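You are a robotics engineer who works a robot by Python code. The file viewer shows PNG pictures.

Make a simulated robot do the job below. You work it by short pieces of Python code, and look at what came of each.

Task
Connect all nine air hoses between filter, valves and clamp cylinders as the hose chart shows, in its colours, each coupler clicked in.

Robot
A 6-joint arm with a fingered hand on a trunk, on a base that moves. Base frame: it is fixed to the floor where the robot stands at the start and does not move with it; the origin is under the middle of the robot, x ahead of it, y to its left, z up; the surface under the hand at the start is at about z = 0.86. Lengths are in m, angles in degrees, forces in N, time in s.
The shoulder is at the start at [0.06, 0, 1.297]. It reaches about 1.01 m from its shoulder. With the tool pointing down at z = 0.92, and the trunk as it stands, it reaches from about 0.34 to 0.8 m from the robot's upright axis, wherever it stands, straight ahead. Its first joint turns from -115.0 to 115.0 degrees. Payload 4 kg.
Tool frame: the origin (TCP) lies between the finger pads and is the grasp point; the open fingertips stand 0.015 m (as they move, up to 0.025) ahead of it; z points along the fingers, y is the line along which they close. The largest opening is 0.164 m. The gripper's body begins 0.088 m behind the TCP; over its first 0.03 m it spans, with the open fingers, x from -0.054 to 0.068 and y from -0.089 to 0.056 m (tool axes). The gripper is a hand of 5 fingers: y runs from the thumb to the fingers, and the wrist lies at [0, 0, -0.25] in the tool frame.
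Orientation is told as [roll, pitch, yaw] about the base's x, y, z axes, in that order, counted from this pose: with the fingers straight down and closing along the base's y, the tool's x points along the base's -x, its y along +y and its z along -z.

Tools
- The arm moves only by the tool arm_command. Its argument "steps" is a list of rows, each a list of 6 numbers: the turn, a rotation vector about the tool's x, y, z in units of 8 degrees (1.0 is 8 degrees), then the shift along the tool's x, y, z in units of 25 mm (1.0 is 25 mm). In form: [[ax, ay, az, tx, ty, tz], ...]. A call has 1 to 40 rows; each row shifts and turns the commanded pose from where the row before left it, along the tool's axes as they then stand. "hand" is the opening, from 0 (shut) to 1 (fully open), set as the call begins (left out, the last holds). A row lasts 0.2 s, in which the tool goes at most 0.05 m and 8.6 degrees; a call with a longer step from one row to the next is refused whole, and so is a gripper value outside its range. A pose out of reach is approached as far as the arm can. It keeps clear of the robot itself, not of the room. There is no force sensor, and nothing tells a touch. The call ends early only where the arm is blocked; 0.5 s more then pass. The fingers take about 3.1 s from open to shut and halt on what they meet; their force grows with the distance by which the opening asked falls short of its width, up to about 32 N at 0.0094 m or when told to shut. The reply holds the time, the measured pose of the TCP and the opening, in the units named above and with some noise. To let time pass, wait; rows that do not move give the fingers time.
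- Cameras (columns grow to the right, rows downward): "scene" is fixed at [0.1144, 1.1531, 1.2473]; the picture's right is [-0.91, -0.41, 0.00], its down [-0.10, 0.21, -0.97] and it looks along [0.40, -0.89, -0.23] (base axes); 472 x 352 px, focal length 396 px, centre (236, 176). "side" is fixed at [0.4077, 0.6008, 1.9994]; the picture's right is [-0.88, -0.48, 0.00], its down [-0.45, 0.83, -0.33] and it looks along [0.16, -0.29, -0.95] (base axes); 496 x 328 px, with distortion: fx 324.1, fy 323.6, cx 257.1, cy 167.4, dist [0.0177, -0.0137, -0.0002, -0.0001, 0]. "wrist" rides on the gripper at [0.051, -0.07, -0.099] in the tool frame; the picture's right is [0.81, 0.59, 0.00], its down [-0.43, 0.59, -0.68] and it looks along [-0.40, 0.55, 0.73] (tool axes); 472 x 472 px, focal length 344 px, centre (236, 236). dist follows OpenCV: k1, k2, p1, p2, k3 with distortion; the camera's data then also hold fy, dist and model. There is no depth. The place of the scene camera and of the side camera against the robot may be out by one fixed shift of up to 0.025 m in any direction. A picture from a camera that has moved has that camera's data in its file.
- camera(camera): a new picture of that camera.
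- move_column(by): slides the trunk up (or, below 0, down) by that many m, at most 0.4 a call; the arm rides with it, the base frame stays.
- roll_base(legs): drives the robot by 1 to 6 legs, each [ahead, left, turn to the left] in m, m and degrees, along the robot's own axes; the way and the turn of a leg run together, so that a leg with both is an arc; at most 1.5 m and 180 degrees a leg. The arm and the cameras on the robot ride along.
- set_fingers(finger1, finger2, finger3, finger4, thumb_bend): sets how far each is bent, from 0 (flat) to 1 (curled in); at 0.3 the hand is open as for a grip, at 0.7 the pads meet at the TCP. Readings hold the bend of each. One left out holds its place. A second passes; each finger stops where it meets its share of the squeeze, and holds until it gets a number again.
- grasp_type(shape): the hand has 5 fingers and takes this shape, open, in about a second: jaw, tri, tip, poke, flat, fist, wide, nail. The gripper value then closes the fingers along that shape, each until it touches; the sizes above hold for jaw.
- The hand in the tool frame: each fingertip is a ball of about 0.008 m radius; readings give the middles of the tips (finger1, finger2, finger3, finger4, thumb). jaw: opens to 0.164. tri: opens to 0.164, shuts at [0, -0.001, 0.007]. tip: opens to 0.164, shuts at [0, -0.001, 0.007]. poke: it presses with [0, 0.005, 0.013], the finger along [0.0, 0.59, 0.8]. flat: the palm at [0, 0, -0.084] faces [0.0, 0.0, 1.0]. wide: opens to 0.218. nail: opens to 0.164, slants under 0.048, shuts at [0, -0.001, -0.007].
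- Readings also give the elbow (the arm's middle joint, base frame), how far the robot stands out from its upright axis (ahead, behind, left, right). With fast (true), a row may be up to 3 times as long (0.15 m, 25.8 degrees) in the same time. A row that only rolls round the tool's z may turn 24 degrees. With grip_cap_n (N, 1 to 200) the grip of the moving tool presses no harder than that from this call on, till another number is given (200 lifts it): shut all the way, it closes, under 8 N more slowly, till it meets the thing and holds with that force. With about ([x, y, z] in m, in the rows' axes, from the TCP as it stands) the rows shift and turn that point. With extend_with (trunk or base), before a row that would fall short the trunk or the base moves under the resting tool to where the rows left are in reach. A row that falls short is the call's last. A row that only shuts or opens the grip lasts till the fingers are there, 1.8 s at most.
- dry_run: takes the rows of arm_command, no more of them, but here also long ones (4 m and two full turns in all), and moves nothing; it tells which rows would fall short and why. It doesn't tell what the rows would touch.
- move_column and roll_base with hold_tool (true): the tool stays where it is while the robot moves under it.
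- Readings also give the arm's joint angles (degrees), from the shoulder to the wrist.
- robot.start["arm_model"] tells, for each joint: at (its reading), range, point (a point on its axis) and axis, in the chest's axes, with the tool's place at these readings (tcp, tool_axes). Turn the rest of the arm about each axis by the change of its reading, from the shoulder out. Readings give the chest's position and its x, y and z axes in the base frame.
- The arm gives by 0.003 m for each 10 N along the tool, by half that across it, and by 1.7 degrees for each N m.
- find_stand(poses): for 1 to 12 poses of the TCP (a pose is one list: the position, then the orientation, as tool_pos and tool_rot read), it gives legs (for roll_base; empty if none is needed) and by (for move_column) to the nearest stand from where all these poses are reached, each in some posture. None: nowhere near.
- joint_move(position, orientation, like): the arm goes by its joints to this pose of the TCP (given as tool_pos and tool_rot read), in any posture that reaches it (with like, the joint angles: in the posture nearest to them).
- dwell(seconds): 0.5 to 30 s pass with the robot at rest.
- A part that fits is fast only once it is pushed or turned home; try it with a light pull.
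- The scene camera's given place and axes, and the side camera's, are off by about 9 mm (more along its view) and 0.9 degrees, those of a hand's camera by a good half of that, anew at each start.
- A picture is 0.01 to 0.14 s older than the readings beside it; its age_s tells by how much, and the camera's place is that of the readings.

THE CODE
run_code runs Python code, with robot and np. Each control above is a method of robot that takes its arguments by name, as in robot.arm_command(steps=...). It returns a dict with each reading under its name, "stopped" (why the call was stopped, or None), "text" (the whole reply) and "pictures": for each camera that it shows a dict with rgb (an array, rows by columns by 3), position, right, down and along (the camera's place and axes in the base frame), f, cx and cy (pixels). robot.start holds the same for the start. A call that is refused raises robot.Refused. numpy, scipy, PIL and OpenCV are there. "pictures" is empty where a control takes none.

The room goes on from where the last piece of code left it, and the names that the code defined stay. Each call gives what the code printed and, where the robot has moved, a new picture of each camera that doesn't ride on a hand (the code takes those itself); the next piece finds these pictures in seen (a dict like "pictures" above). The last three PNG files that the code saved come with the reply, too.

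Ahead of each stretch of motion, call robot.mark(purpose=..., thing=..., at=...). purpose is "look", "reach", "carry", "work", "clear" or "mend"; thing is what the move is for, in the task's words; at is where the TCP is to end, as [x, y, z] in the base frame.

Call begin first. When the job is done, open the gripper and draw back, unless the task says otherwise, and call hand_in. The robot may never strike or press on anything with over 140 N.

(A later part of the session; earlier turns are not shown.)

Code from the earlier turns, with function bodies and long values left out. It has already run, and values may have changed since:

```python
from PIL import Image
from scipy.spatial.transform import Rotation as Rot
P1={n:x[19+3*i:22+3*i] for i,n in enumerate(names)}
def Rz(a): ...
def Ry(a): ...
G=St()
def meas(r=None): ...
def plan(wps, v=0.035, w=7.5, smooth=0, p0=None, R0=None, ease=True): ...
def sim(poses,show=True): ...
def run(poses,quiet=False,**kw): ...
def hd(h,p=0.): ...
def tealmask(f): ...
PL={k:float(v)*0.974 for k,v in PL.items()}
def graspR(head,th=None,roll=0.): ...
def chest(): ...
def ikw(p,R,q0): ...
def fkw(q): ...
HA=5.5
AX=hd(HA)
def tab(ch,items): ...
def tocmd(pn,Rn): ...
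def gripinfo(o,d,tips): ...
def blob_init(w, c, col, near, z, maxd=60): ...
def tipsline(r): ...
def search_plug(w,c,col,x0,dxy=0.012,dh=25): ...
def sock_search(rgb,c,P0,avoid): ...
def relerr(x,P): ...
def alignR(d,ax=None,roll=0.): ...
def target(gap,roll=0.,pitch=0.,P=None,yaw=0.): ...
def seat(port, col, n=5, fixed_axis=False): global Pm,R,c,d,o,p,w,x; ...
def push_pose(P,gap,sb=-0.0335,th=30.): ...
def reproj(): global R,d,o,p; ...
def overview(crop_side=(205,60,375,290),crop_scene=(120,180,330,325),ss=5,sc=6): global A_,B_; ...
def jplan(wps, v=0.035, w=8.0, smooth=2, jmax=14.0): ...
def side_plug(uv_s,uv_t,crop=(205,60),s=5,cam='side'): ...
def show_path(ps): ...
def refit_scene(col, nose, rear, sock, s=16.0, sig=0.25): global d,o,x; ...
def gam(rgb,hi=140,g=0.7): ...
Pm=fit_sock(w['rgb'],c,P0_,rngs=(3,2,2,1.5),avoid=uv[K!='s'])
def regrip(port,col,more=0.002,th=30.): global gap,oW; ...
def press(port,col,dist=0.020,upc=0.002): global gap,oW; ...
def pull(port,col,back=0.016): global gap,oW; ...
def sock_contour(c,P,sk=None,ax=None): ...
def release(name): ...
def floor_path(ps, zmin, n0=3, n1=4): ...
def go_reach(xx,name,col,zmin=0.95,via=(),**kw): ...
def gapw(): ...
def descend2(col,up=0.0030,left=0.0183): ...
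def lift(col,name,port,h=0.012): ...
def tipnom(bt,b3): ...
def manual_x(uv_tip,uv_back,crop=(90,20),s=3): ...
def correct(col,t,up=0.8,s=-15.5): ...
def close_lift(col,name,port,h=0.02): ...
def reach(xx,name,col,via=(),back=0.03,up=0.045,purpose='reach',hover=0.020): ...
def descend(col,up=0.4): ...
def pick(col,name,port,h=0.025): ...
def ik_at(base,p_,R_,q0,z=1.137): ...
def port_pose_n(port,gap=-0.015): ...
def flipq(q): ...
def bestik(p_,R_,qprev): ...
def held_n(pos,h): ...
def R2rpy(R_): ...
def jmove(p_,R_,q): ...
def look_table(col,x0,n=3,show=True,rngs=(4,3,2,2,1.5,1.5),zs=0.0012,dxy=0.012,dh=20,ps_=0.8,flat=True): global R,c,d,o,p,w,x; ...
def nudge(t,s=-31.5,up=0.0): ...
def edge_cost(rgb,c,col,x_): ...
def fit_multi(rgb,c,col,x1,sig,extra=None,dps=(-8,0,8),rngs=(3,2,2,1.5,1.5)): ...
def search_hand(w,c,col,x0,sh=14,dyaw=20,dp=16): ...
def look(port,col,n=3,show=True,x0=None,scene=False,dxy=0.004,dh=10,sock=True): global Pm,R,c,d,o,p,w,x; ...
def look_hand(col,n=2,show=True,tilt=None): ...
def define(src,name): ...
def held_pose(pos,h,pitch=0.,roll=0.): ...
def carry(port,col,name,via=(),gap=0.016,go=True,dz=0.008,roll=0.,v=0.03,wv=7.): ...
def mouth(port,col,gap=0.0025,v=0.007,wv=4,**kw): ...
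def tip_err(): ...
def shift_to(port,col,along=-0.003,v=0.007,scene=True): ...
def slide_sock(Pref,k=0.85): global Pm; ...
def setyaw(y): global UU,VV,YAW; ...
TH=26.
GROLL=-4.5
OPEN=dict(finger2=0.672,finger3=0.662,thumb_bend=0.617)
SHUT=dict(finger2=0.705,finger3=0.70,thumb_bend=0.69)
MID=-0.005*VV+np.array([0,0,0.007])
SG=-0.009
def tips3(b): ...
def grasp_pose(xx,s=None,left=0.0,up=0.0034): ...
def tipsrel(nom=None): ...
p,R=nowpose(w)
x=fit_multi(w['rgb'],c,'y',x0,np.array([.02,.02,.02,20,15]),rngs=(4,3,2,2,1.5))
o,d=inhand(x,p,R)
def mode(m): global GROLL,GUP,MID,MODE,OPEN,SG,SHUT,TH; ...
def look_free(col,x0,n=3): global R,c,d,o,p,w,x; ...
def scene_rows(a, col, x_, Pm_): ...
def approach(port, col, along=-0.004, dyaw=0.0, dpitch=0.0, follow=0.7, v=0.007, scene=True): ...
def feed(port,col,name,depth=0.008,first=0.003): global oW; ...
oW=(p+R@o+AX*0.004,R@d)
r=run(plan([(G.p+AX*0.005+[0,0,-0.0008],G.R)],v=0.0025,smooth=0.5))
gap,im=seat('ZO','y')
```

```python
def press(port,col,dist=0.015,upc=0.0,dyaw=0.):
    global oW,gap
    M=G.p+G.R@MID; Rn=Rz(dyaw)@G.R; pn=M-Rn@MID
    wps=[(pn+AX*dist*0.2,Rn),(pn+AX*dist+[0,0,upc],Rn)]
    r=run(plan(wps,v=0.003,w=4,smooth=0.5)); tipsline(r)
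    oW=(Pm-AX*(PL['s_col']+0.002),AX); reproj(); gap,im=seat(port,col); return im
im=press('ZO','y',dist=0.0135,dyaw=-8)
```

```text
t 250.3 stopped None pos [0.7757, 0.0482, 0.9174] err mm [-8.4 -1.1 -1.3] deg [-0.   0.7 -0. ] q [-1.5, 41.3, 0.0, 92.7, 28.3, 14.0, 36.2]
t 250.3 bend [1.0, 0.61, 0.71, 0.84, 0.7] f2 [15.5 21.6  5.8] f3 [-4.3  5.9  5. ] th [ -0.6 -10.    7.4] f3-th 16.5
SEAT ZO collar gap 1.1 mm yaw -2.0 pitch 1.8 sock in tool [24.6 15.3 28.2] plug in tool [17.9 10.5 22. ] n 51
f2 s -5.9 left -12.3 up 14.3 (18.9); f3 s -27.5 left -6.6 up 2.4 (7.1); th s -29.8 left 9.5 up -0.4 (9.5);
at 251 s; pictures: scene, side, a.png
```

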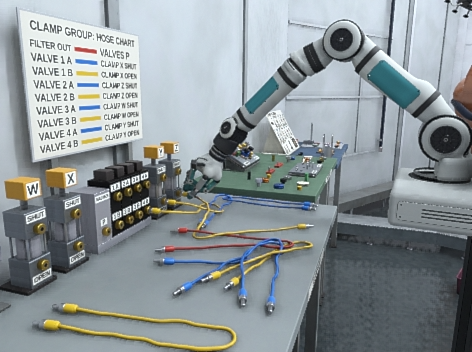

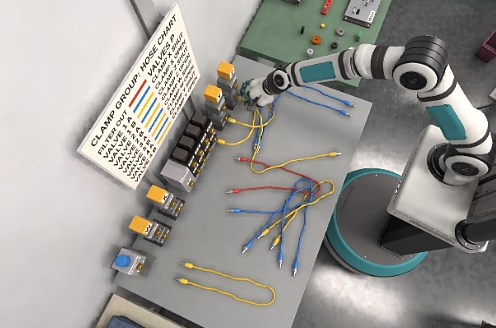

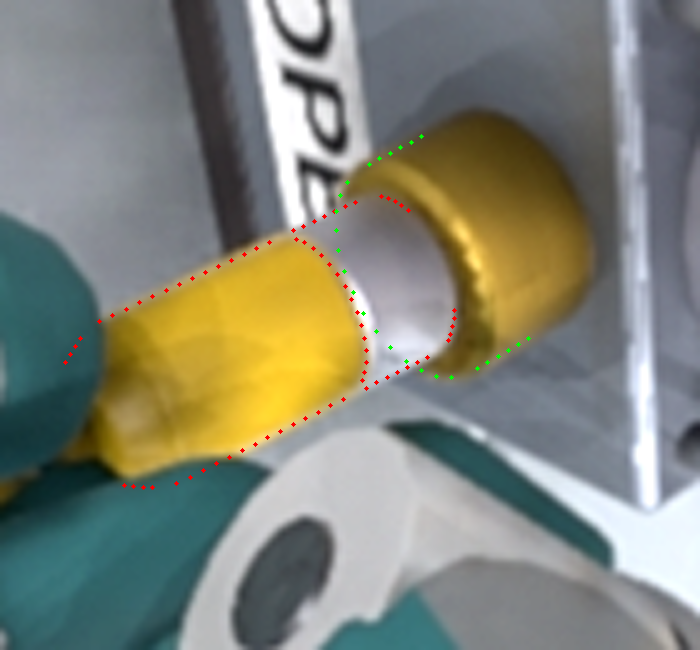

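```python
def pull(port,col,back=0.014,dz=0.):
    global oW,gap
    oW=(p+R@o,R@d)
    r=run(plan([(G.p-AX*back+[0,0,dz],G.R)],v=0.004)); tipsline(r)
    reproj(); gap,im=seat(port,col); return im
im=pull('ZO','y'); overview()
```

```text
t 251.8 stopped None pos [0.7717, 0.0493, 0.9181] err mm [ 1.6  1.4 -0.6] deg [ 0.  0. -0.] q [-1.5, 39.9, 0.0, 95.2, 32.4, 12.3, 31.9]
t 251.8 bend [1.0, 0.61, 0.7, 0.84, 0.7] f2 [15.5 21.6  5.8] f3 [-4.1  6.5  6.3] th [ -0.6 -10.    7.4] f3-th 16.9
SEAT ZO collar gap 0.5 mm yaw -1.4 pitch 1.5 sock in tool [26.6 17.1 32.3] plug in tool [20.1 13.  26.7] n 59
f2 s -11.4 left -11.3 up 16.5 (20.0); f3 s -31.6 left -5.8 up 3.3 (6.6); th s -34.7 left 10.7 up 1.4 (10.8); 
scene crop (120, 180, 330, 325) 6 side crop (205, 60, 375, 290) 5
at 253 s; pictures: scene, side, a.png, sc.png, sd.png
```

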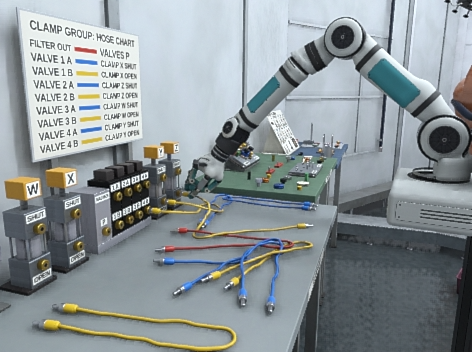

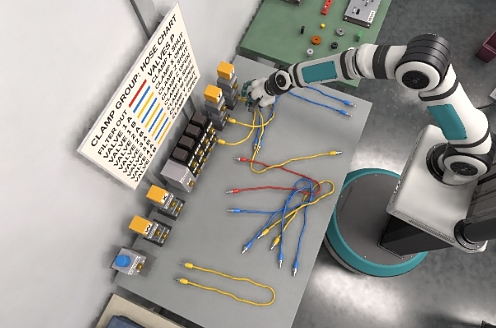

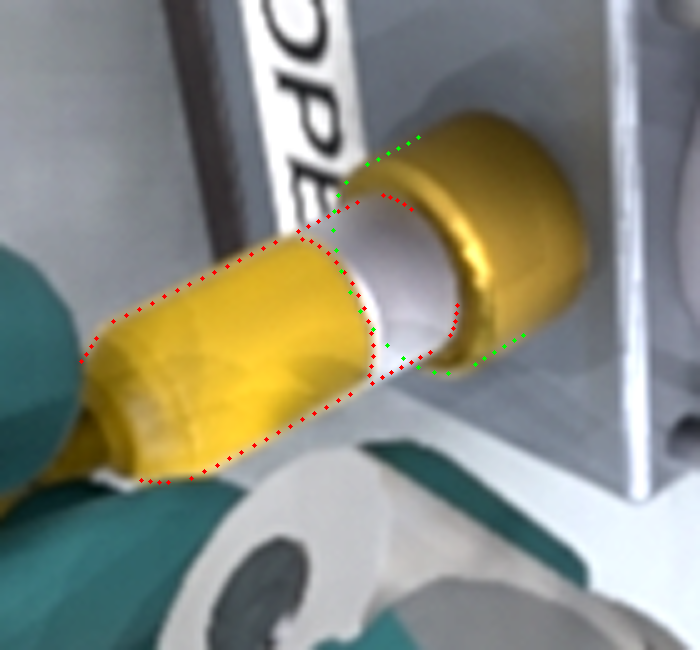

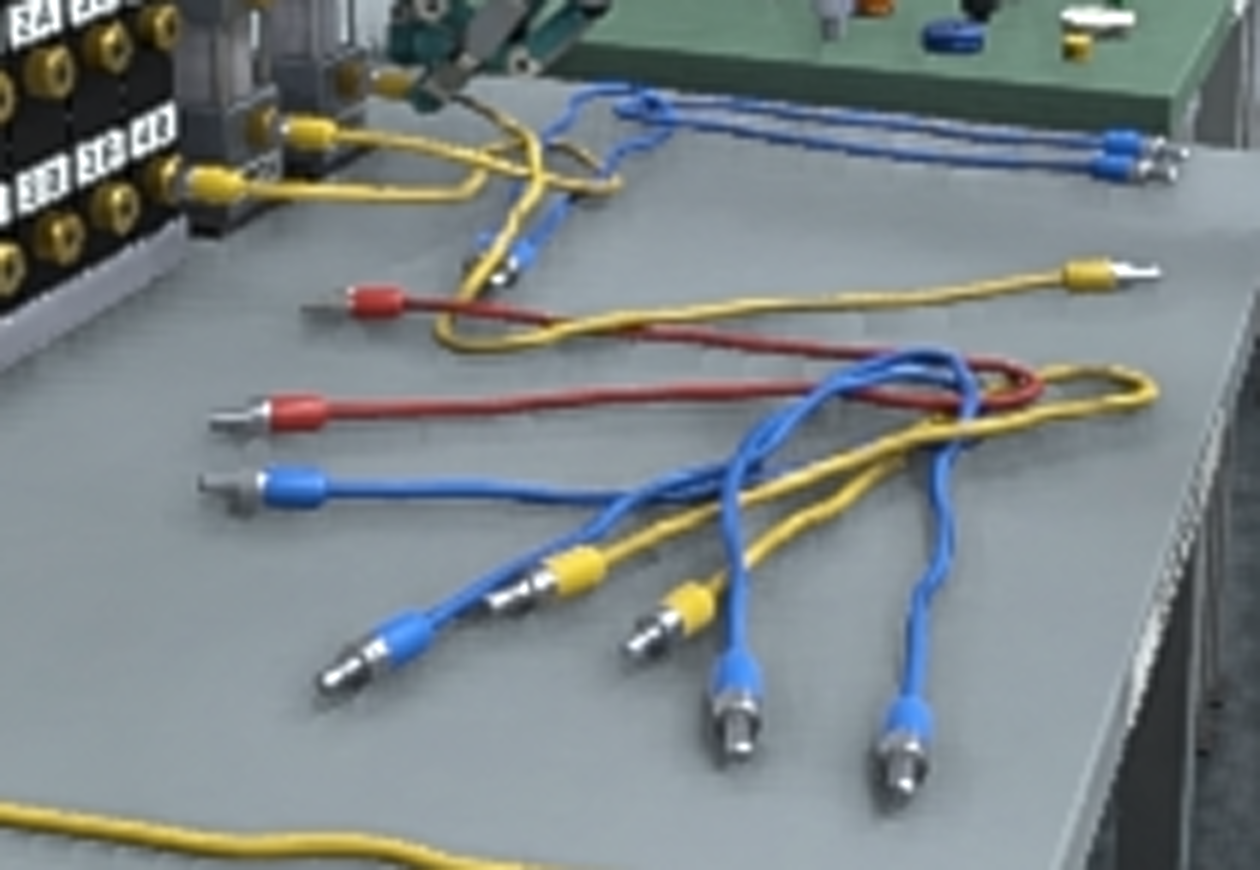

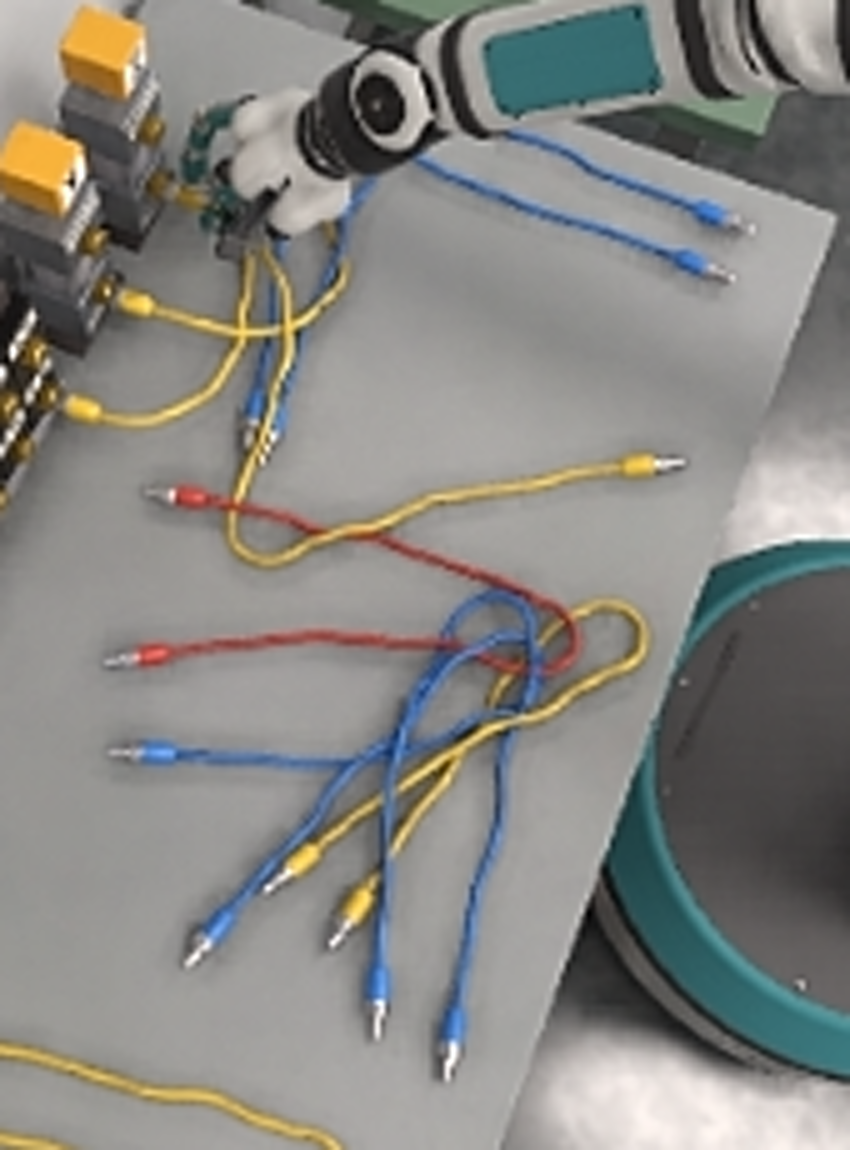

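```python
def mode(m):
    global OPEN,SHUT,MID,SG,TH,GROLL,GUP,MODE
    MODE=m; setyaw(18.); TH=28.; GROLL=0.; GUP=0.0012
    OPEN=dict(finger2=0.61,finger3=0.662,thumb_bend=0.667); SHUT=dict(finger3=0.725,thumb_bend=0.715)
    MID=np.array([-0.0029,-0.0011,0.007]); SG=-0.0305
mode('hose')
def grasp_pose(xx,s=None,left=0.0,up=None):
    s=SG if s is None else s; up=GUP if up is None else up
    h=xx[3]; Rg=Rz(h)@Ry(-xx[4])@graspR(0,TH,GROLL); lf=np.cross([0,0,1.],hd(h))
    return xx[:3]+s*hd(h,xx[4])+left*lf+[0,0,up]-Rg@MID,Rg
def release(name):
    robot.mark(purpose='clear',thing=name,at=[float(v) for v in G.p+[-0.03,0,0.045]])
    r=robot.set_fingers(finger3=OPEN['finger3'],thumb_bend=OPEN['thumb_bend']); G.last=r; tipsline(r)
def reach(xx,name,col,via=(),back=0.03,up=0.045,purpose='reach',hover=0.018):
    pg,Rg=grasp_pose(xx); pre=pg+[0,0,hover]-hd(xx[3])*0.004
    robot.mark(purpose=purpose,thing=name,at=[float(v) for v in pg])
    wps=[(G.p-AX*back*0.25+[0,0,up*0.5],G.R,0.012,'L'),(G.p-AX*back*1.3+[0,0,up],G.R,0.025,'L')] if back else []
    wps=wps+list(via)+[(pre+[0,0,0.035]-hd(xx[3])*0.01,Rg),(pre,Rg,0.015,'L')]
    ps=jplan(wps); G.ps=ps
    return ps
xx=side_plug((637,466),(687,461))
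ps=floor_path(reach(xx,'yellow hose coupler for valve 2B','y'),0.95); show_path(ps)
```

```text
plug [ 3.909000e-01  6.380000e-02  8.685000e-01 -1.450724e+02  0.000000e+00] L 0.038
rows 35 qmin [ -19.   27.   95.   -9.   12. -119.] qmax [ -1.  40. 114.  32.  66.  35.]  zmin 0.895 zmax 0.960
[[ 7.69000e-01  4.80000e-02  9.21000e-01  1.15820e+01]
 [ 7.44000e-01  4.60000e-02  9.54000e-01  1.19820e+01]
 [ 7.07000e-01  6.70000e-02  9.52000e-01  3.20620e+01]
 [ 6.73000e-01  9.00000e-02  9.50000e-01  5.57850e+01]
 [ 6.37000e-01  1.07000e-01  9.50000e-01  7.80870e+01]
 [ 6.00000e-01  1.17000e-01  9.50000e-01  1.00025e+02]
 [ 5.63000e-01  1.22000e-01  9.50000e-01  1.22131e+02]
 [ 5.26000e-01  1.21000e-01  9.50000e-01  1.44423e+02]
 [ 4.91000e-01  1.15000e-01  9.50000e-01  1.66486e+02]
 [ 4.60000e-01  1.05000e-01  9.50000e-01 -1.71461e+02]
 [ 4.32000e-01  9.20000e-02  9.35000e-01 -1.49155e+02]
 [ 4.20000e-01  8.50000e-02  8.99000e-01 -1.45073e+02]]
at 253 s; pictures: none, as the robot has not moved
```

```python
release('yellow hose coupler in Z OPEN')
go_reach(xx,'yellow hose coupler for valve 2B','y'); print(tipsrel(OPEN).round(1))
```

```text
t 254.0 bend [1.0, 0.61, 0.66, 0.84, 0.67] f2 [15.5 21.6  5.8] f3 [-9.3 13.   7.3] th [  0.8 -14.7   6.4] f3-th 29.5
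rows 35 qmin [ -19.   27.   95.   -9.   13. -119.] qmax [ -1.  40. 114.  31.  67.  35.]  zmin 0.895 zmax 0.960
rows 35 min [ -19.   24.    0.   95.   -9.   13. -119.] max [ -1.  40.   0. 114.  31.  68.  35.] end [ -18.   30.    0.  114.   -9.   63. -119.] err 0.0 maxstep 6.0
t 261.5 stopped None pos [0.4197, 0.0843, 0.8956] err mm [0.2 0.3 0.2] deg [-0.  -0.  -0.1] q [-18.2, 30.2, 0.0, 114.1, -8.6, 62.8, -118.9]
t 261.5 bend [1.0, 0.61, 0.66, 0.84, 0.66] f2 [15.5 21.6  5.8] f3 [-9.3 13.   7.3] th [  0.6 -16.    6.8] f3-th 30.6
off [ 0.1  0.7 -0. ] fit [0.3887 0.0655 0.868 ] [-145.3    0.5] {'s': (28, 0.02), 'f': (15, 0.05), 'h': (6, -0.12), 'c': (12, 0.07), 'n': (18, 0.08), 'e': (9, -0.08), 't': (6, 0.01)} sd [0.28 0.08 0.35 0.23 0.35]
a.png crop (90, 20, 400, 300) s 3
[[-13.8 -13.3  31.4]
 [-37.6 -13.   19. ]
 [-37.1  15.8  19.4]]
at 261 s; pictures: scene, side, a.png
```

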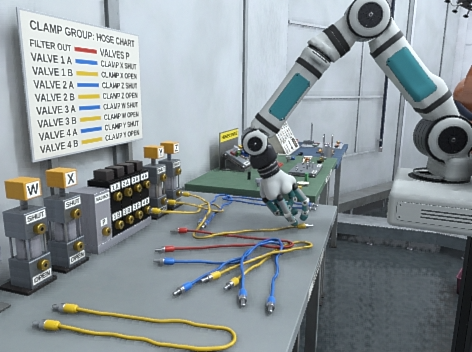

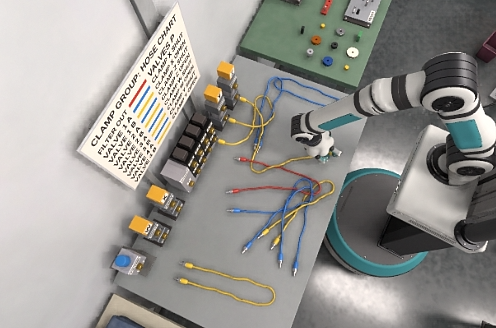

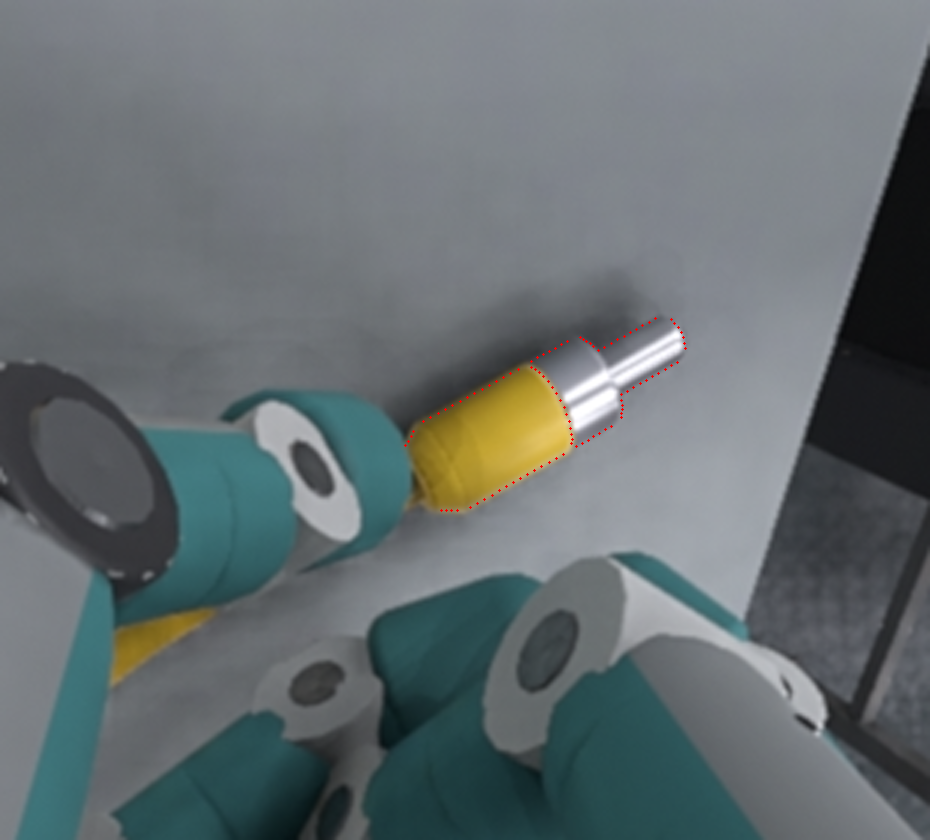

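```python
def descend(col):
    pg,Rg=tocmd(*grasp_pose(x))
    r=run(plan([(pg+[0,0,0.009]-hd(x[3])*0.001,Rg,0.008),(pg,Rg,0.005)],smooth=1))
    look_table(col,x,dxy=0.004,dh=5,zs=0.0015); t=tipsrel(OPEN)[1:]; print('f3',t[0].round(1),'th',t[1].round(1)); Image.open('a.png').save('b.png'); return t
def pick(col,name,port,h=0.02,up=0.3):
    t=descend(col); m=t.mean(0)
    if not(abs(m[1])<2.0 and abs(m[0]+31.8)<2.0 and -1.5<m[2]<up+0.8):
        nudge(t,s=-31.8,up=up)
    close_lift(col,name,port,h); look_hand(col,tilt=TH)
SIGL=0.003
pick('y','yellow hose coupler to valve 2B','B2')
```

```text
t 263.0 stopped None pos [0.4137, 0.0826, 0.8771] err mm [-0.4  0.1  0.5] deg [-0.2 -0.1  0.3] q [-18.4, 32.2, 0.0, 114.6, -8.9, 60.9, -118.3]
off [-0.3  0.8  0.1] fit [0.3893 0.0646 0.8676] [-1.46e+02 -1.00e-01] {'s': (28, 0.03), 'f': (15, 0.03), 'h': (6, -0.3), 'c': (14, 0.15), 'n': (16, 0.01), 'e': (6, -0.04), 't': (7, -0.06)} sd [0.26 0.08 0.3  0.22 0.3 ]
a.png crop (90, 20, 400, 300) s 3
f3 [-31.8 -16.6   0.3] th [-31.7  12.2   0.7]
nudge [ 1.3 -1.8 -0.2]
t 263.9 stopped None pos [0.4143, 0.0817, 0.8783] err mm [-1.1  0.9  1.9] deg [0.1 0.1 0.2] q [-18.1, 32.3, 0.0, 114.4, -8.7, 61.1, -118.8]
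t 265.2 bend [1.0, 0.61, 0.7, 0.84, 0.7] f2 [15.5 21.6  5.8] f3 [-5.3  4.9  6.9] th [  0.3 -11.4   7.9] f3-th 17.3
t 266.6 bend [1.0, 0.61, 0.7, 0.84, 0.7] f2 [15.5 21.6  5.8] f3 [-5.4  6.   7.1] th [  0.3 -11.4   7.9] f3-th 18.3
costs [(38.6, np.float64(-7.6)), (38.6, np.float64(-7.7)), (38.6, np.float64(-7.6)), (38.6, np.float64(-7.6)), (38.6, np.float64(-7.7))] fit [0.3879 0.0635 0.8819] [-146.    -7.6] {'s': (28, 0.14), 'f': (15, 0.01), 'h': (4, -0.06), 'c': (14, -0.21), 'n': (20, -0.19), 'e': (8, 0.52), 't': (7, 0.02)} sd [0.3  0.09 0.35 0.23 0.3 ]
inhand [20.3  8.  27.9] tilt 36.2 yaw -1.0
f2 s -13.1 left -14.7 up 17.7 (23.0); f3 s -32.4 left -6.6 up 2.0 (6.9); th s -32.2 left 11.7 up 1.4 (11.8);
at 267 s; pictures: scene, side, b.png, a.png
```

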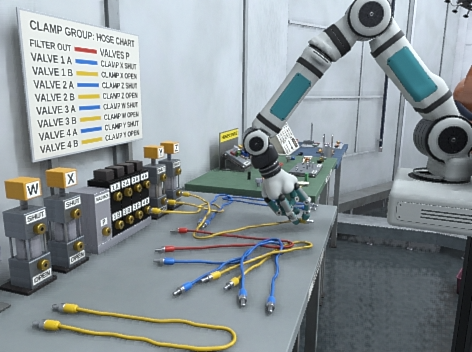

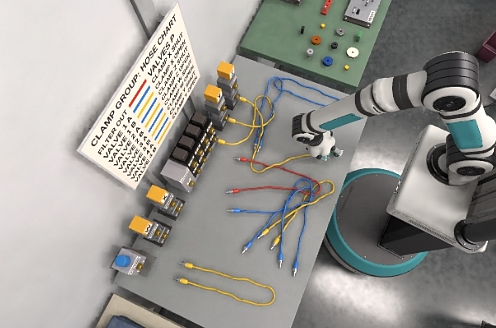

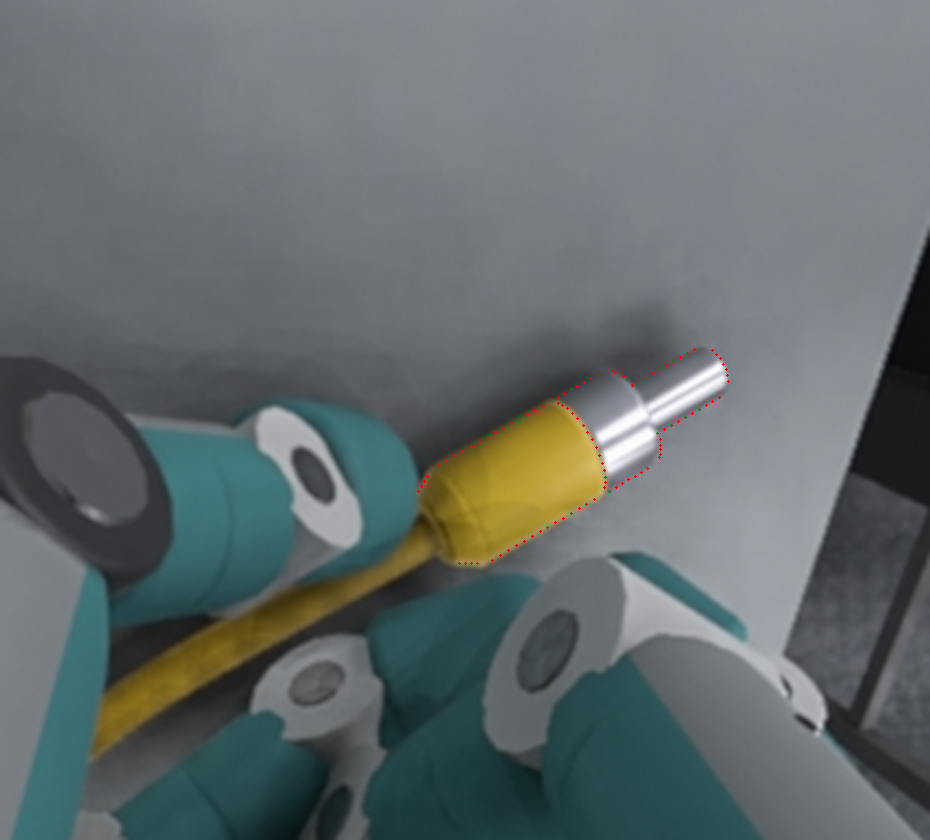

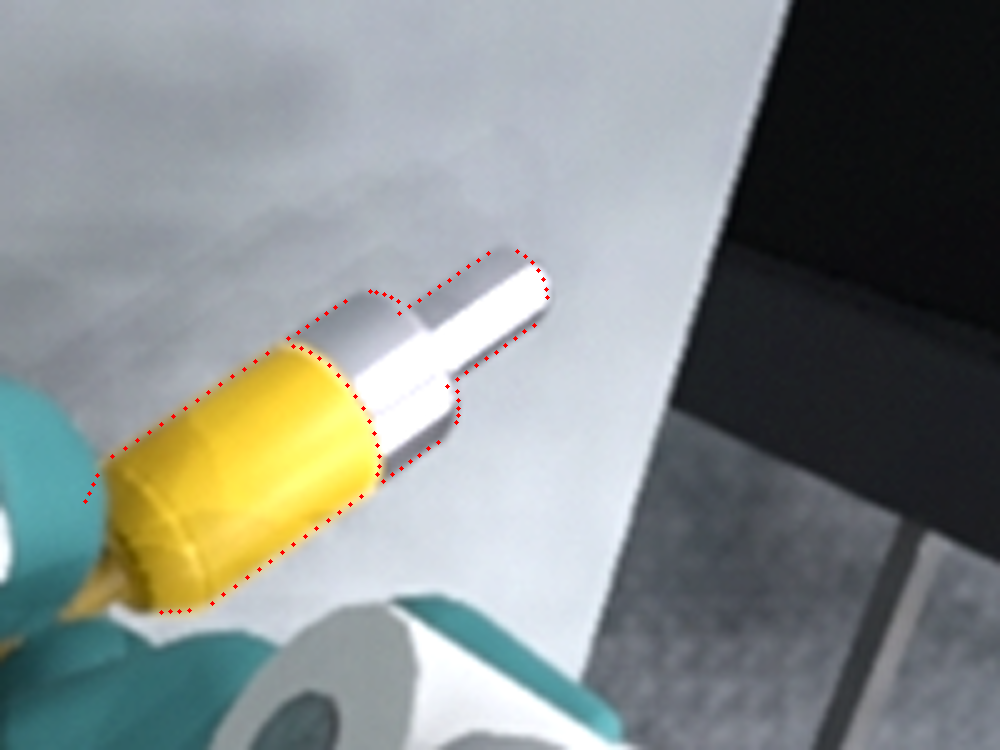

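```python
def hand_pose(pos,h,tilt=None,roll=0.):
    # pose with the pinch at pos and the pinch's forward direction at heading h
    Rn=graspR(h,TH if tilt is None else tilt,roll); return np.array(pos,float)-Rn@MID,Rn
def carry(port,col,name,via=(),gap=0.016,go=True,dz=0.008,roll=0.,tilt=30.,yaw=0.,v=0.028,wv=6.5,sm=2):
    # yaw: expected deflection of the coupler in the hand at the port
    global o,d
    Mn=P1[port]-AX*(gap+0.054); pn,Rn=hand_pose(Mn,HA-yaw,tilt,roll)
    robot.mark(purpose='carry',thing=name,at=[float(v) for v in pn+AX*(gap+0.015)])
    wps=[hand_pose(*a) for a in via]+[(pn-AX*0.018+[0,0,dz],Rn),(pn,Rn,0.010)]
    ps=plan(wps,v=v,w=wv,smooth=sm); Q,e=sim(ps); show_path(ps)
    assert e<0.1 and np.abs(Q[:,4]).max()<163 and np.abs(Q[:,5]).max()<80.5 and np.abs(Q[:,6]).max()<172
    if go:
        r=run(ps); tipsline(r)
        look(port,col,x0=np.r_[Mn+AX*0.0305,HA,0],dxy=0.014,dh=24,scene=(port not in('F',))); print('entry err',(tip_err()*1e3).round(1))
    return ps
via=[([0.395,0.11,0.935],195),([0.39,0.18,0.955],150),([0.43,0.27,0.96],105),([0.51,0.335,0.955],55),([0.61,0.35,0.94],15)]
ps=carry('B2','y','yellow hose coupler to valve 2B',via=via,yaw=8,go=False)
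```

```text
rows 39 min [ -36.   16.    0.   81.  -34.   16. -118.] max [-16.  47.   0. 123.  45.  69. 133.] end [-32.  47.   0.  81. -33.  31. 132.] err 0.0 maxstep 18.2
[[ 4.14000e-01  8.30000e-02  9.00000e-01 -1.46866e+02]
 [ 3.98000e-01  1.09000e-01  9.38000e-01 -1.64050e+02]
 [ 3.94000e-01  1.38000e-01  9.51000e-01  1.76934e+02]
 [ 3.91000e-01  1.68000e-01  9.59000e-01  1.57896e+02]
 [ 4.00000e-01  2.02000e-01  9.64000e-01  1.38857e+02]
 [ 4.17000e-01  2.40000e-01  9.66000e-01  1.19819e+02]
 [ 4.37000e-01  2.75000e-01  9.67000e-01  1.00735e+02]
 [ 4.68000e-01  3.00000e-01  9.65000e-01  8.15070e+01]
 [ 4.98000e-01  3.25000e-01  9.63000e-01  6.22760e+01]
 [ 5.39000e-01  3.39000e-01  9.58000e-01  4.31220e+01]
 [ 5.87000e-01  3.46000e-01  9.51000e-01  2.40160e+01]
 [ 6.50000e-01  3.39000e-01  9.38000e-01  7.22100e+00]
 [ 7.09000e-01  3.27000e-01  9.21000e-01 -2.50000e+00]]
at 267 s; pictures: none, as the robot has not moved
```

```python
ps=carry('B2','y','yellow hose coupler to valve 2B',via=via,yaw=8); overview()
```

```text
rows 39 min [ -36.   16.    0.   81.  -34.   16. -118.] max [-16.  47.   0. 123.  45.  69. 133.] end [-32.  47.   0.  81. -33.  31. 132.] err 0.0 maxstep 18.2
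[[ 4.14000e-01  8.30000e-02  9.00000e-01 -1.46866e+02]
 [ 3.98000e-01  1.09000e-01  9.38000e-01 -1.64050e+02]
 [ 3.94000e-01  1.38000e-01  9.51000e-01  1.76934e+02]
 [ 3.91000e-01  1.68000e-01  9.59000e-01  1.57896e+02]
 [ 4.00000e-01  2.02000e-01  9.64000e-01  1.38857e+02]
 [ 4.17000e-01  2.40000e-01  9.66000e-01  1.19819e+02]
 [ 4.37000e-01  2.75000e-01  9.67000e-01  1.00735e+02]
 [ 4.68000e-01  3.00000e-01  9.65000e-01  8.15070e+01]
 [ 4.98000e-01  3.25000e-01  9.63000e-01  6.22760e+01]
 [ 5.39000e-01  3.39000e-01  9.58000e-01  4.31220e+01]
 [ 5.87000e-01  3.46000e-01  9.51000e-01  2.40160e+01]
 [ 6.50000e-01  3.39000e-01  9.38000e-01  7.22100e+00]
 [ 7.09000e-01  3.27000e-01  9.21000e-01 -2.50000e+00]]
t 275.2 stopped None pos [0.7168, 0.3302, 0.9167] err mm [-0.6  2.4 -0.8] deg [ 0.1  0.2 -0.2] q [-32.1, 46.4, 0.0, 81.4, -33.1, 31.0, 132.2]
t 275.2 bend [1.0, 0.61, 0.7, 0.84, 0.7] f2 [15.5 21.6  5.8] f3 [-5.6  5.3  7.3] th [  0.3 -11.4   7.9] f3-th 17.7
costs [(42.8, np.float64(-11.8)), (42.8, np.float64(-11.8)), (42.8, np.float64(-11.8)), (42.8, np.float64(-11.8)), (42.8, np.float64(-11.9))] fit [0.7483 0.3287 0.8992] [ -1.5 -11.8] {'s': (27, 0.07), 'f': (15, 0.03), 'h': (4, 0.18), 'c': (14, -0.51), 'n': (18, -0.22), 'e': (10, -0.24), 't': (7, 0.21)} sd [0.21 0.28 0.41 0.25 0.3 ]
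inhand [17.9  5.9 30.4] tilt 41.7 yaw 1.0
f2 s -14.8 left -15.4 up 20.1 (25.3); f3 s -32.3 left -6.1 up 2.2 (6.5); th s -31.3 left 11.6 up 2.1 (11.8); 
sock [0.7866 0.3362 0.9113] d [-1.3  1.1  1.4] {'o': (8, 0.13), 'r': (8, -0.41), 'd': (24, 0.15)} sd [0.24 0.17 0.26]
  vs map [-1.3  1.5  1.4]
tip-sock along,left,up mm [-15.7  -6.6 -17. ] yaw -7.0 pitch -11.8
entry err [-15.6  -6.4 -16.6]
scene crop (120, 180, 330, 325) 6 side crop (205, 60, 375, 290) 5
at 275 s; pictures: scene, side, a.png, sc.png, sd.png
```

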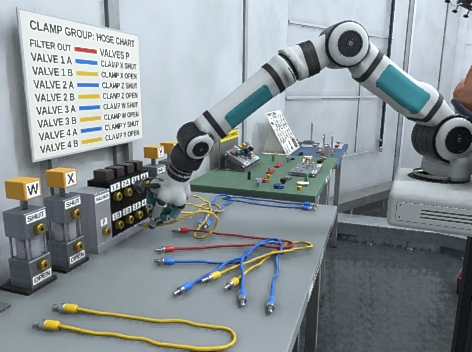

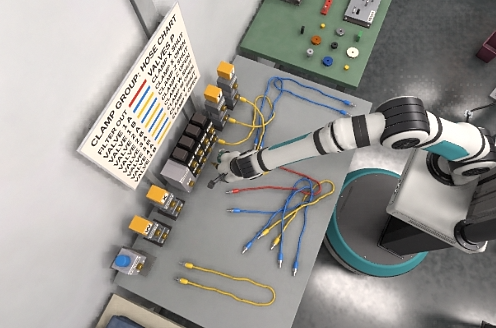

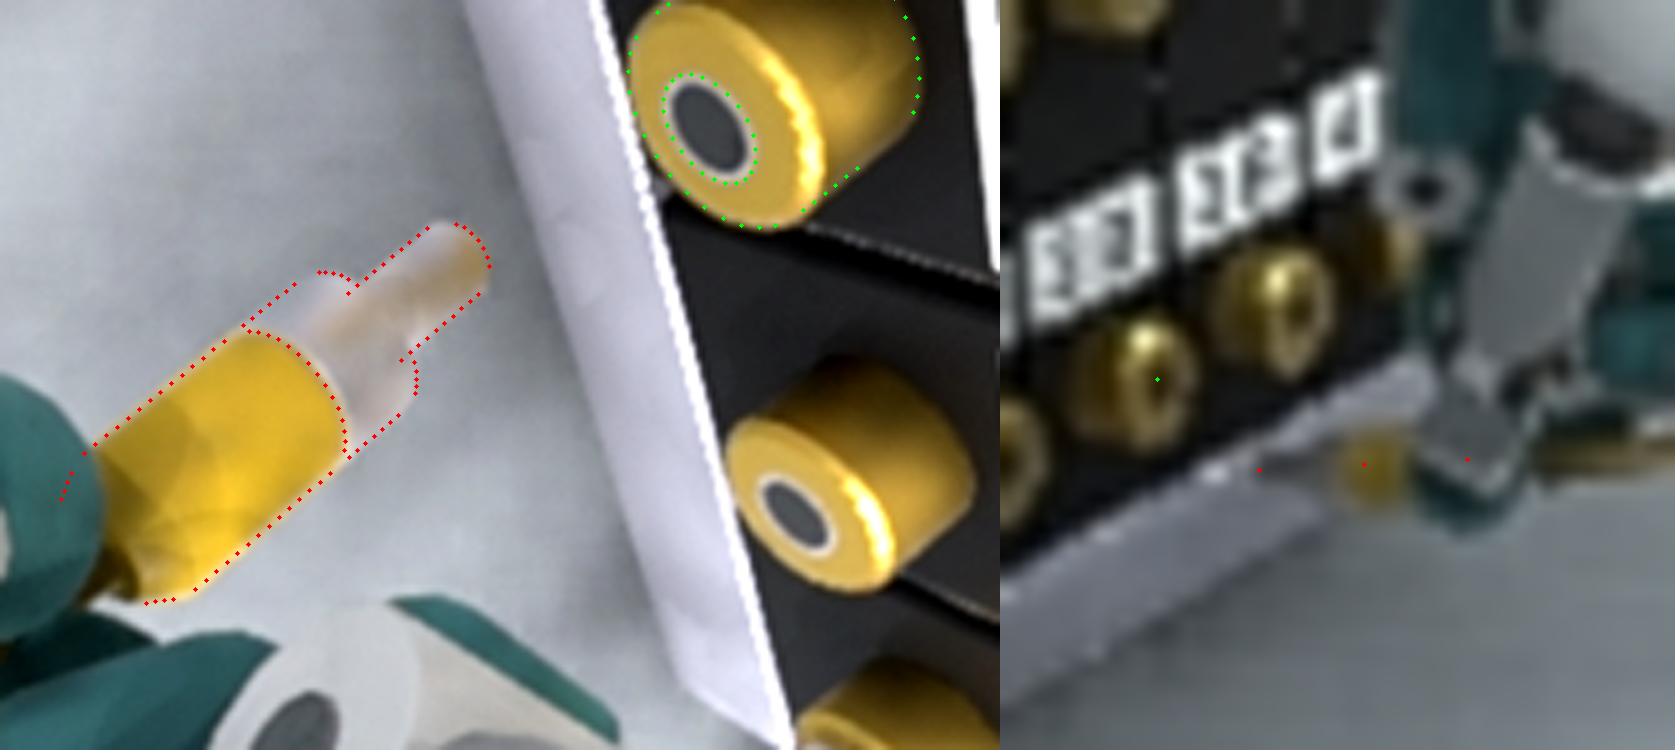

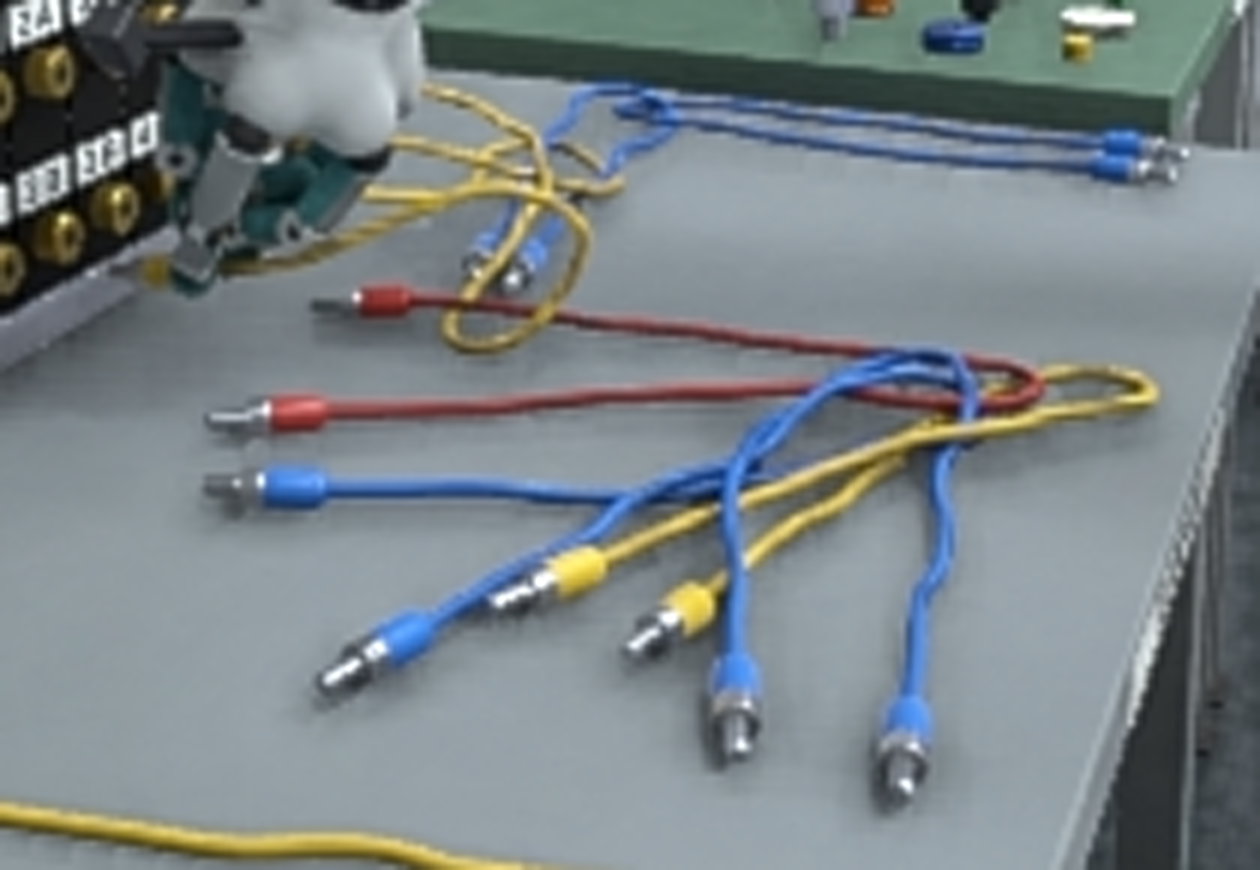

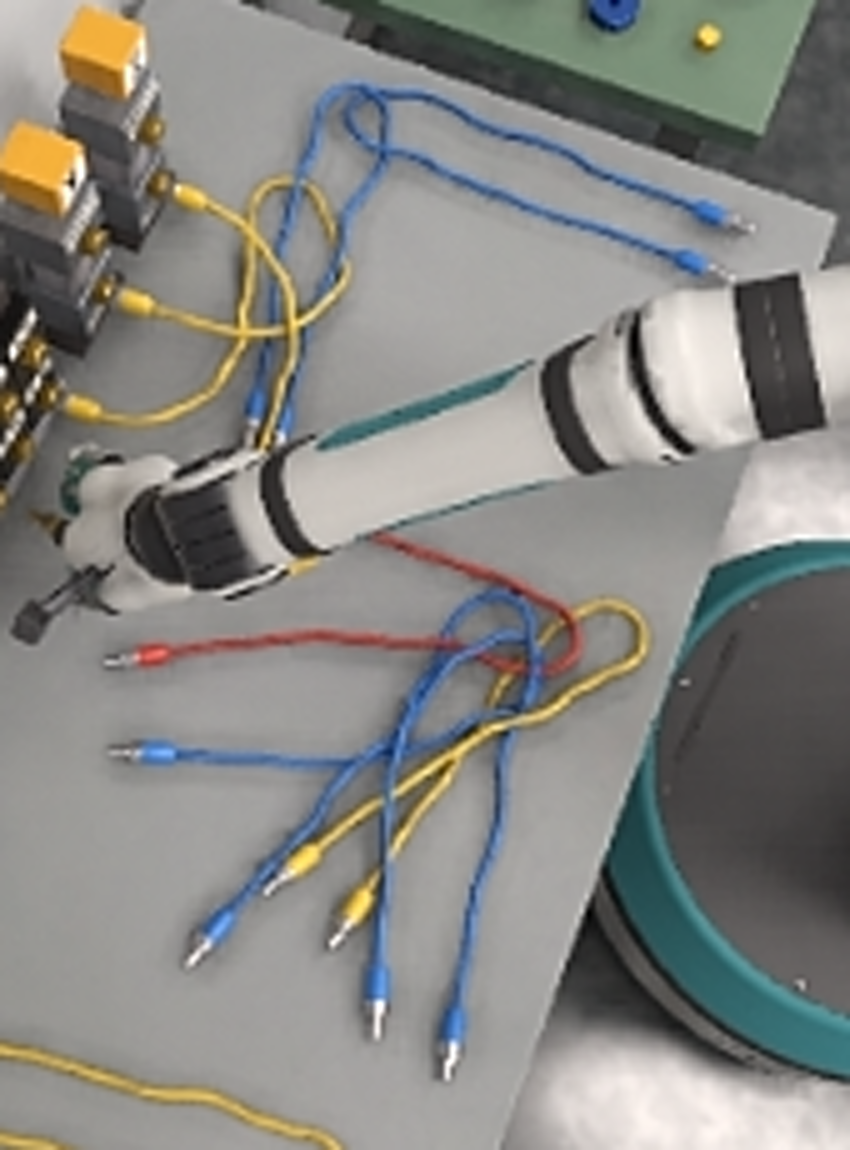

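```python
approach('B2','y',along=-0.005,dyaw=7,dpitch=9,follow=0.85)
```

```text
rows 5 min [-32.  44.   0.  82. -56.  20. 134.] max [-32.  46.   0.  89. -36.  29. 148.] end [-32.  44.   0.  88. -56.  20. 148.] err 0.0 maxstep 7.0
t 276.6 stopped None pos [0.7242, 0.3301, 0.9269] err mm [-0.6  0.7  0. ] deg [-0.1  0.1 -0. ] q [-31.9, 43.5, 0.0, 88.9, -55.6, 20.4, 147.9]
t 276.6 bend [1.0, 0.61, 0.7, 0.84, 0.7] f2 [15.5 21.6  5.8] f3 [-5.6  5.3  7.3] th [  0.3 -11.4   7.9] f3-th 17.7
costs [(48.3, np.float64(-1.3)), (48.3, np.float64(-1.3)), (48.4, np.float64(-1.3)), (72.3, np.float64(-4.0)), (82.2, np.float64(-8.6))] fit [0.7588 0.3331 0.9148] [ 6.2 -1.3] {'s': (27, 0.0), 'f': (15, -0.05), 'h': (4, 0.09), 'c': (13, -0.24), 'n': (17, -0.33), 'e': (10, 0.56), 't': (7, -0.06)} sd [0.28 0.23 0.34 0.24 0.28]
inhand [18.2  6.1 30.5] tilt 40.2 yaw 1.6
f2 s -14.7 left -15.1 up 20.3 (25.3); f3 s -32.6 left -5.6 up 2.9 (6.3); th s -31.4 left 12.0 up 2.7 (12.3); 
sock [0.7869 0.3358 0.912 ] d [-2.3  1.2  2.1] {'o': (5, -0.25), 'r': (7, 0.82), 'd': (17, 0.11)} sd [0.41 0.23 0.37]
  vs map [-0.9  1.1  2.1]
tip-sock along,left,up mm [-4.4  0.3  2.3] yaw 0.7 pitch -1.3
entry err [-4.4  0.3  2.4]
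at 277 s; pictures: scene, side, a.png
```

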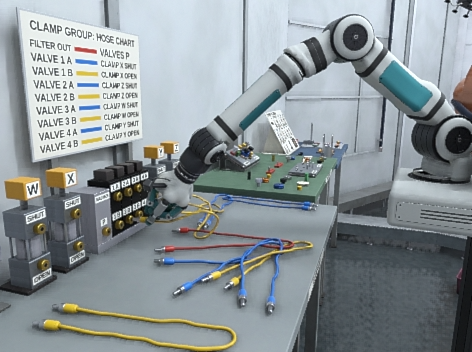

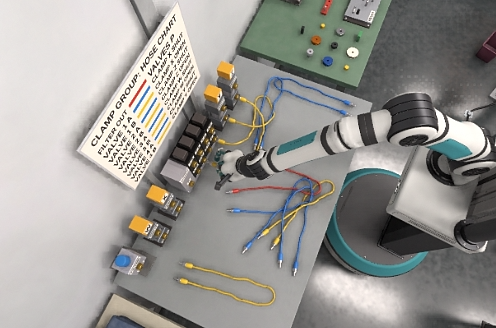

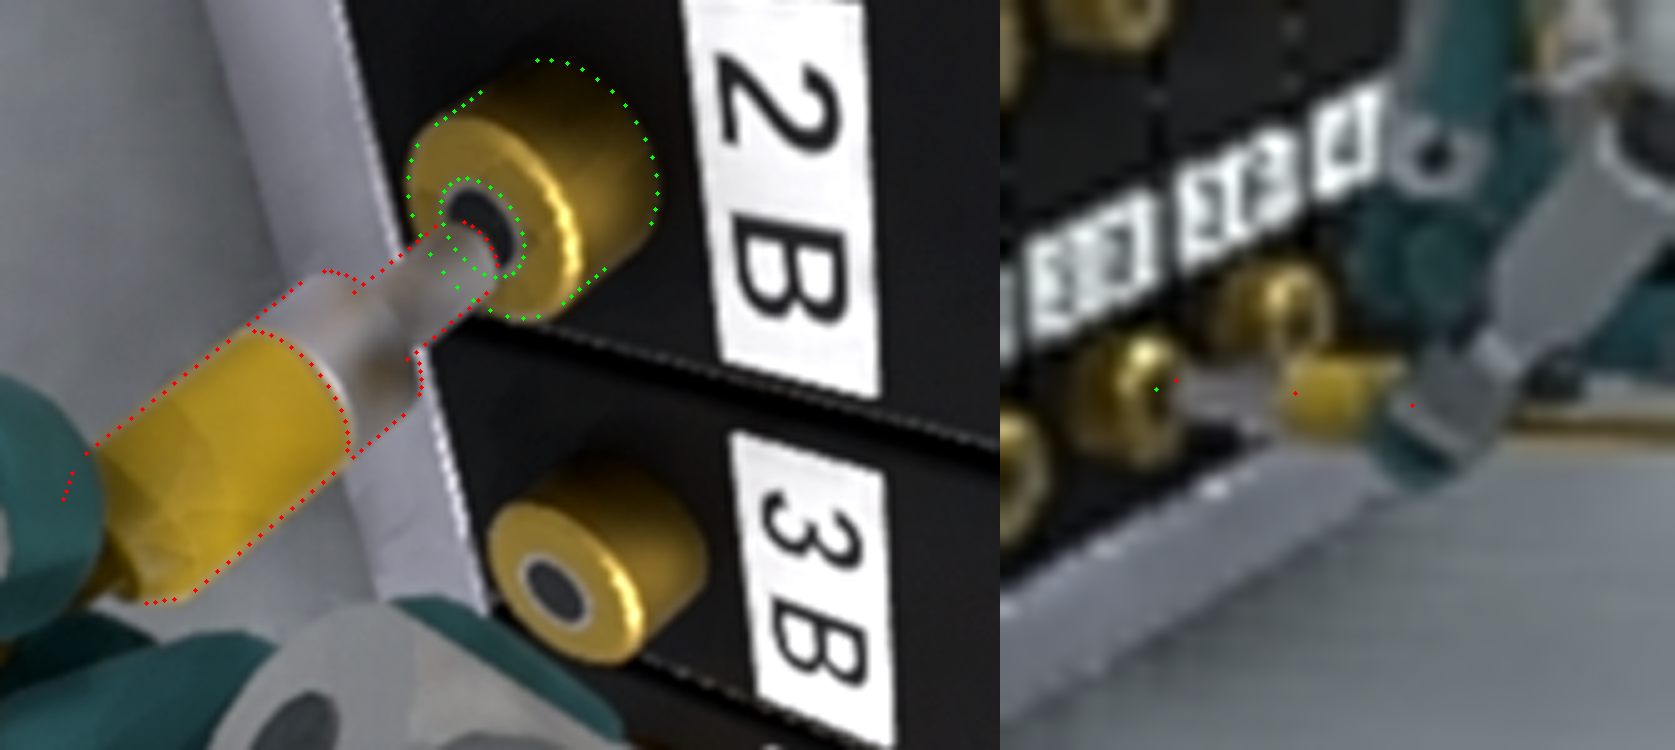

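```python
gap,im=feed('B2','y','push yellow hose coupler into valve 2B',depth=0.009)
```

```text
t 278.3 stopped None pos [0.736, 0.3321, 0.9232] err mm [-2.1  1.1 -0.3] deg [-0.1  0.3  0.1] q [-31.4, 45.3, 0.0, 86.0, -52.6, 20.7, 144.4]
t 278.3 bend [1.0, 0.61, 0.7, 0.84, 0.7] f2 [15.5 21.6  5.8] f3 [-5.6  5.3  7.3] th [  0.3 -11.4   7.9] f3-th 17.7
SEAT B2 collar gap 10.5 mm yaw 0.2 pitch -1.4 sock in tool [30.6 11.5 43. ] plug in tool [16.7  6.6 30.1] n 57
f2 s -13.3 left -14.4 up 20.9 (25.4); f3 s -31.3 left -5.1 up 3.5 (6.2); th s -30.3 left 12.6 up 3.4 (13.0);
at 278 s; pictures: scene, side, a.png
```

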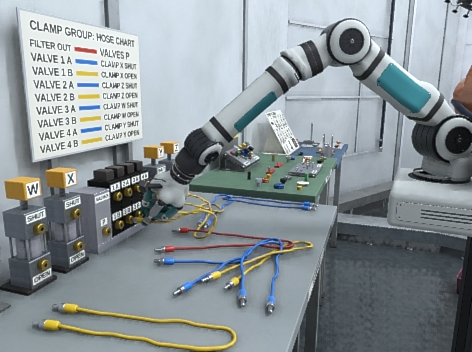

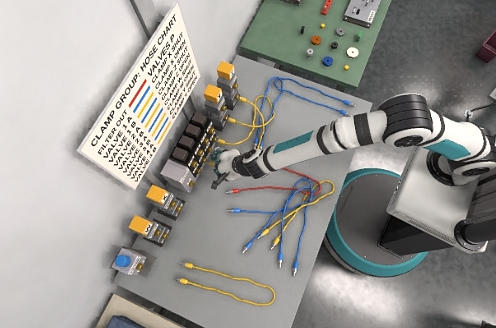

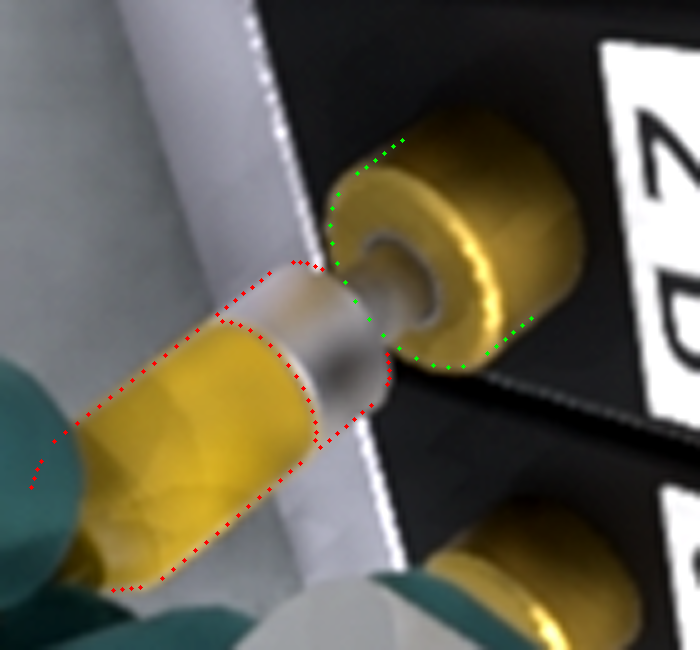

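```python
im=press('B2','y',dist=0.0195,upc=-0.0005); Image.fromarray(im).save('b.png')
lag=(G.p-meas()[0])@AX; print('lag',lag)
if gap<0.0018 and lag>0.005: im=pull('B2','y',back=lag+0.005)
```

```text
t 280.3 stopped None pos [0.7537, 0.3288, 0.9238] err mm [-3.8 -4.   0.8] deg [-0.3  0.3 -0.1] q [-30.5, 47.7, 0.0, 81.6, -47.6, 21.9, 138.4]
t 280.3 bend [1.0, 0.61, 0.71, 0.84, 0.76] f2 [15.5 21.6  5.8] f3 [-16.3  -6.7   6.5] th [-0.2 -0.2  0.2] f3-th 18.5
SEAT B2 collar gap 6.5 mm yaw -2.3 pitch 3.9 sock in tool [17.7  3.5 32.9] plug in tool [ 6.  -1.4 23.8] n 41
f2 s 3.5 left -18.8 up 24.0 (30.5); f3 s -28.6 left -2.5 up 1.2 (2.8); th s -17.9 left -3.5 up 16.3 (16.6); 
lag 0.00421637624319577
at 280 s; pictures: scene, side, a.png, b.png
```

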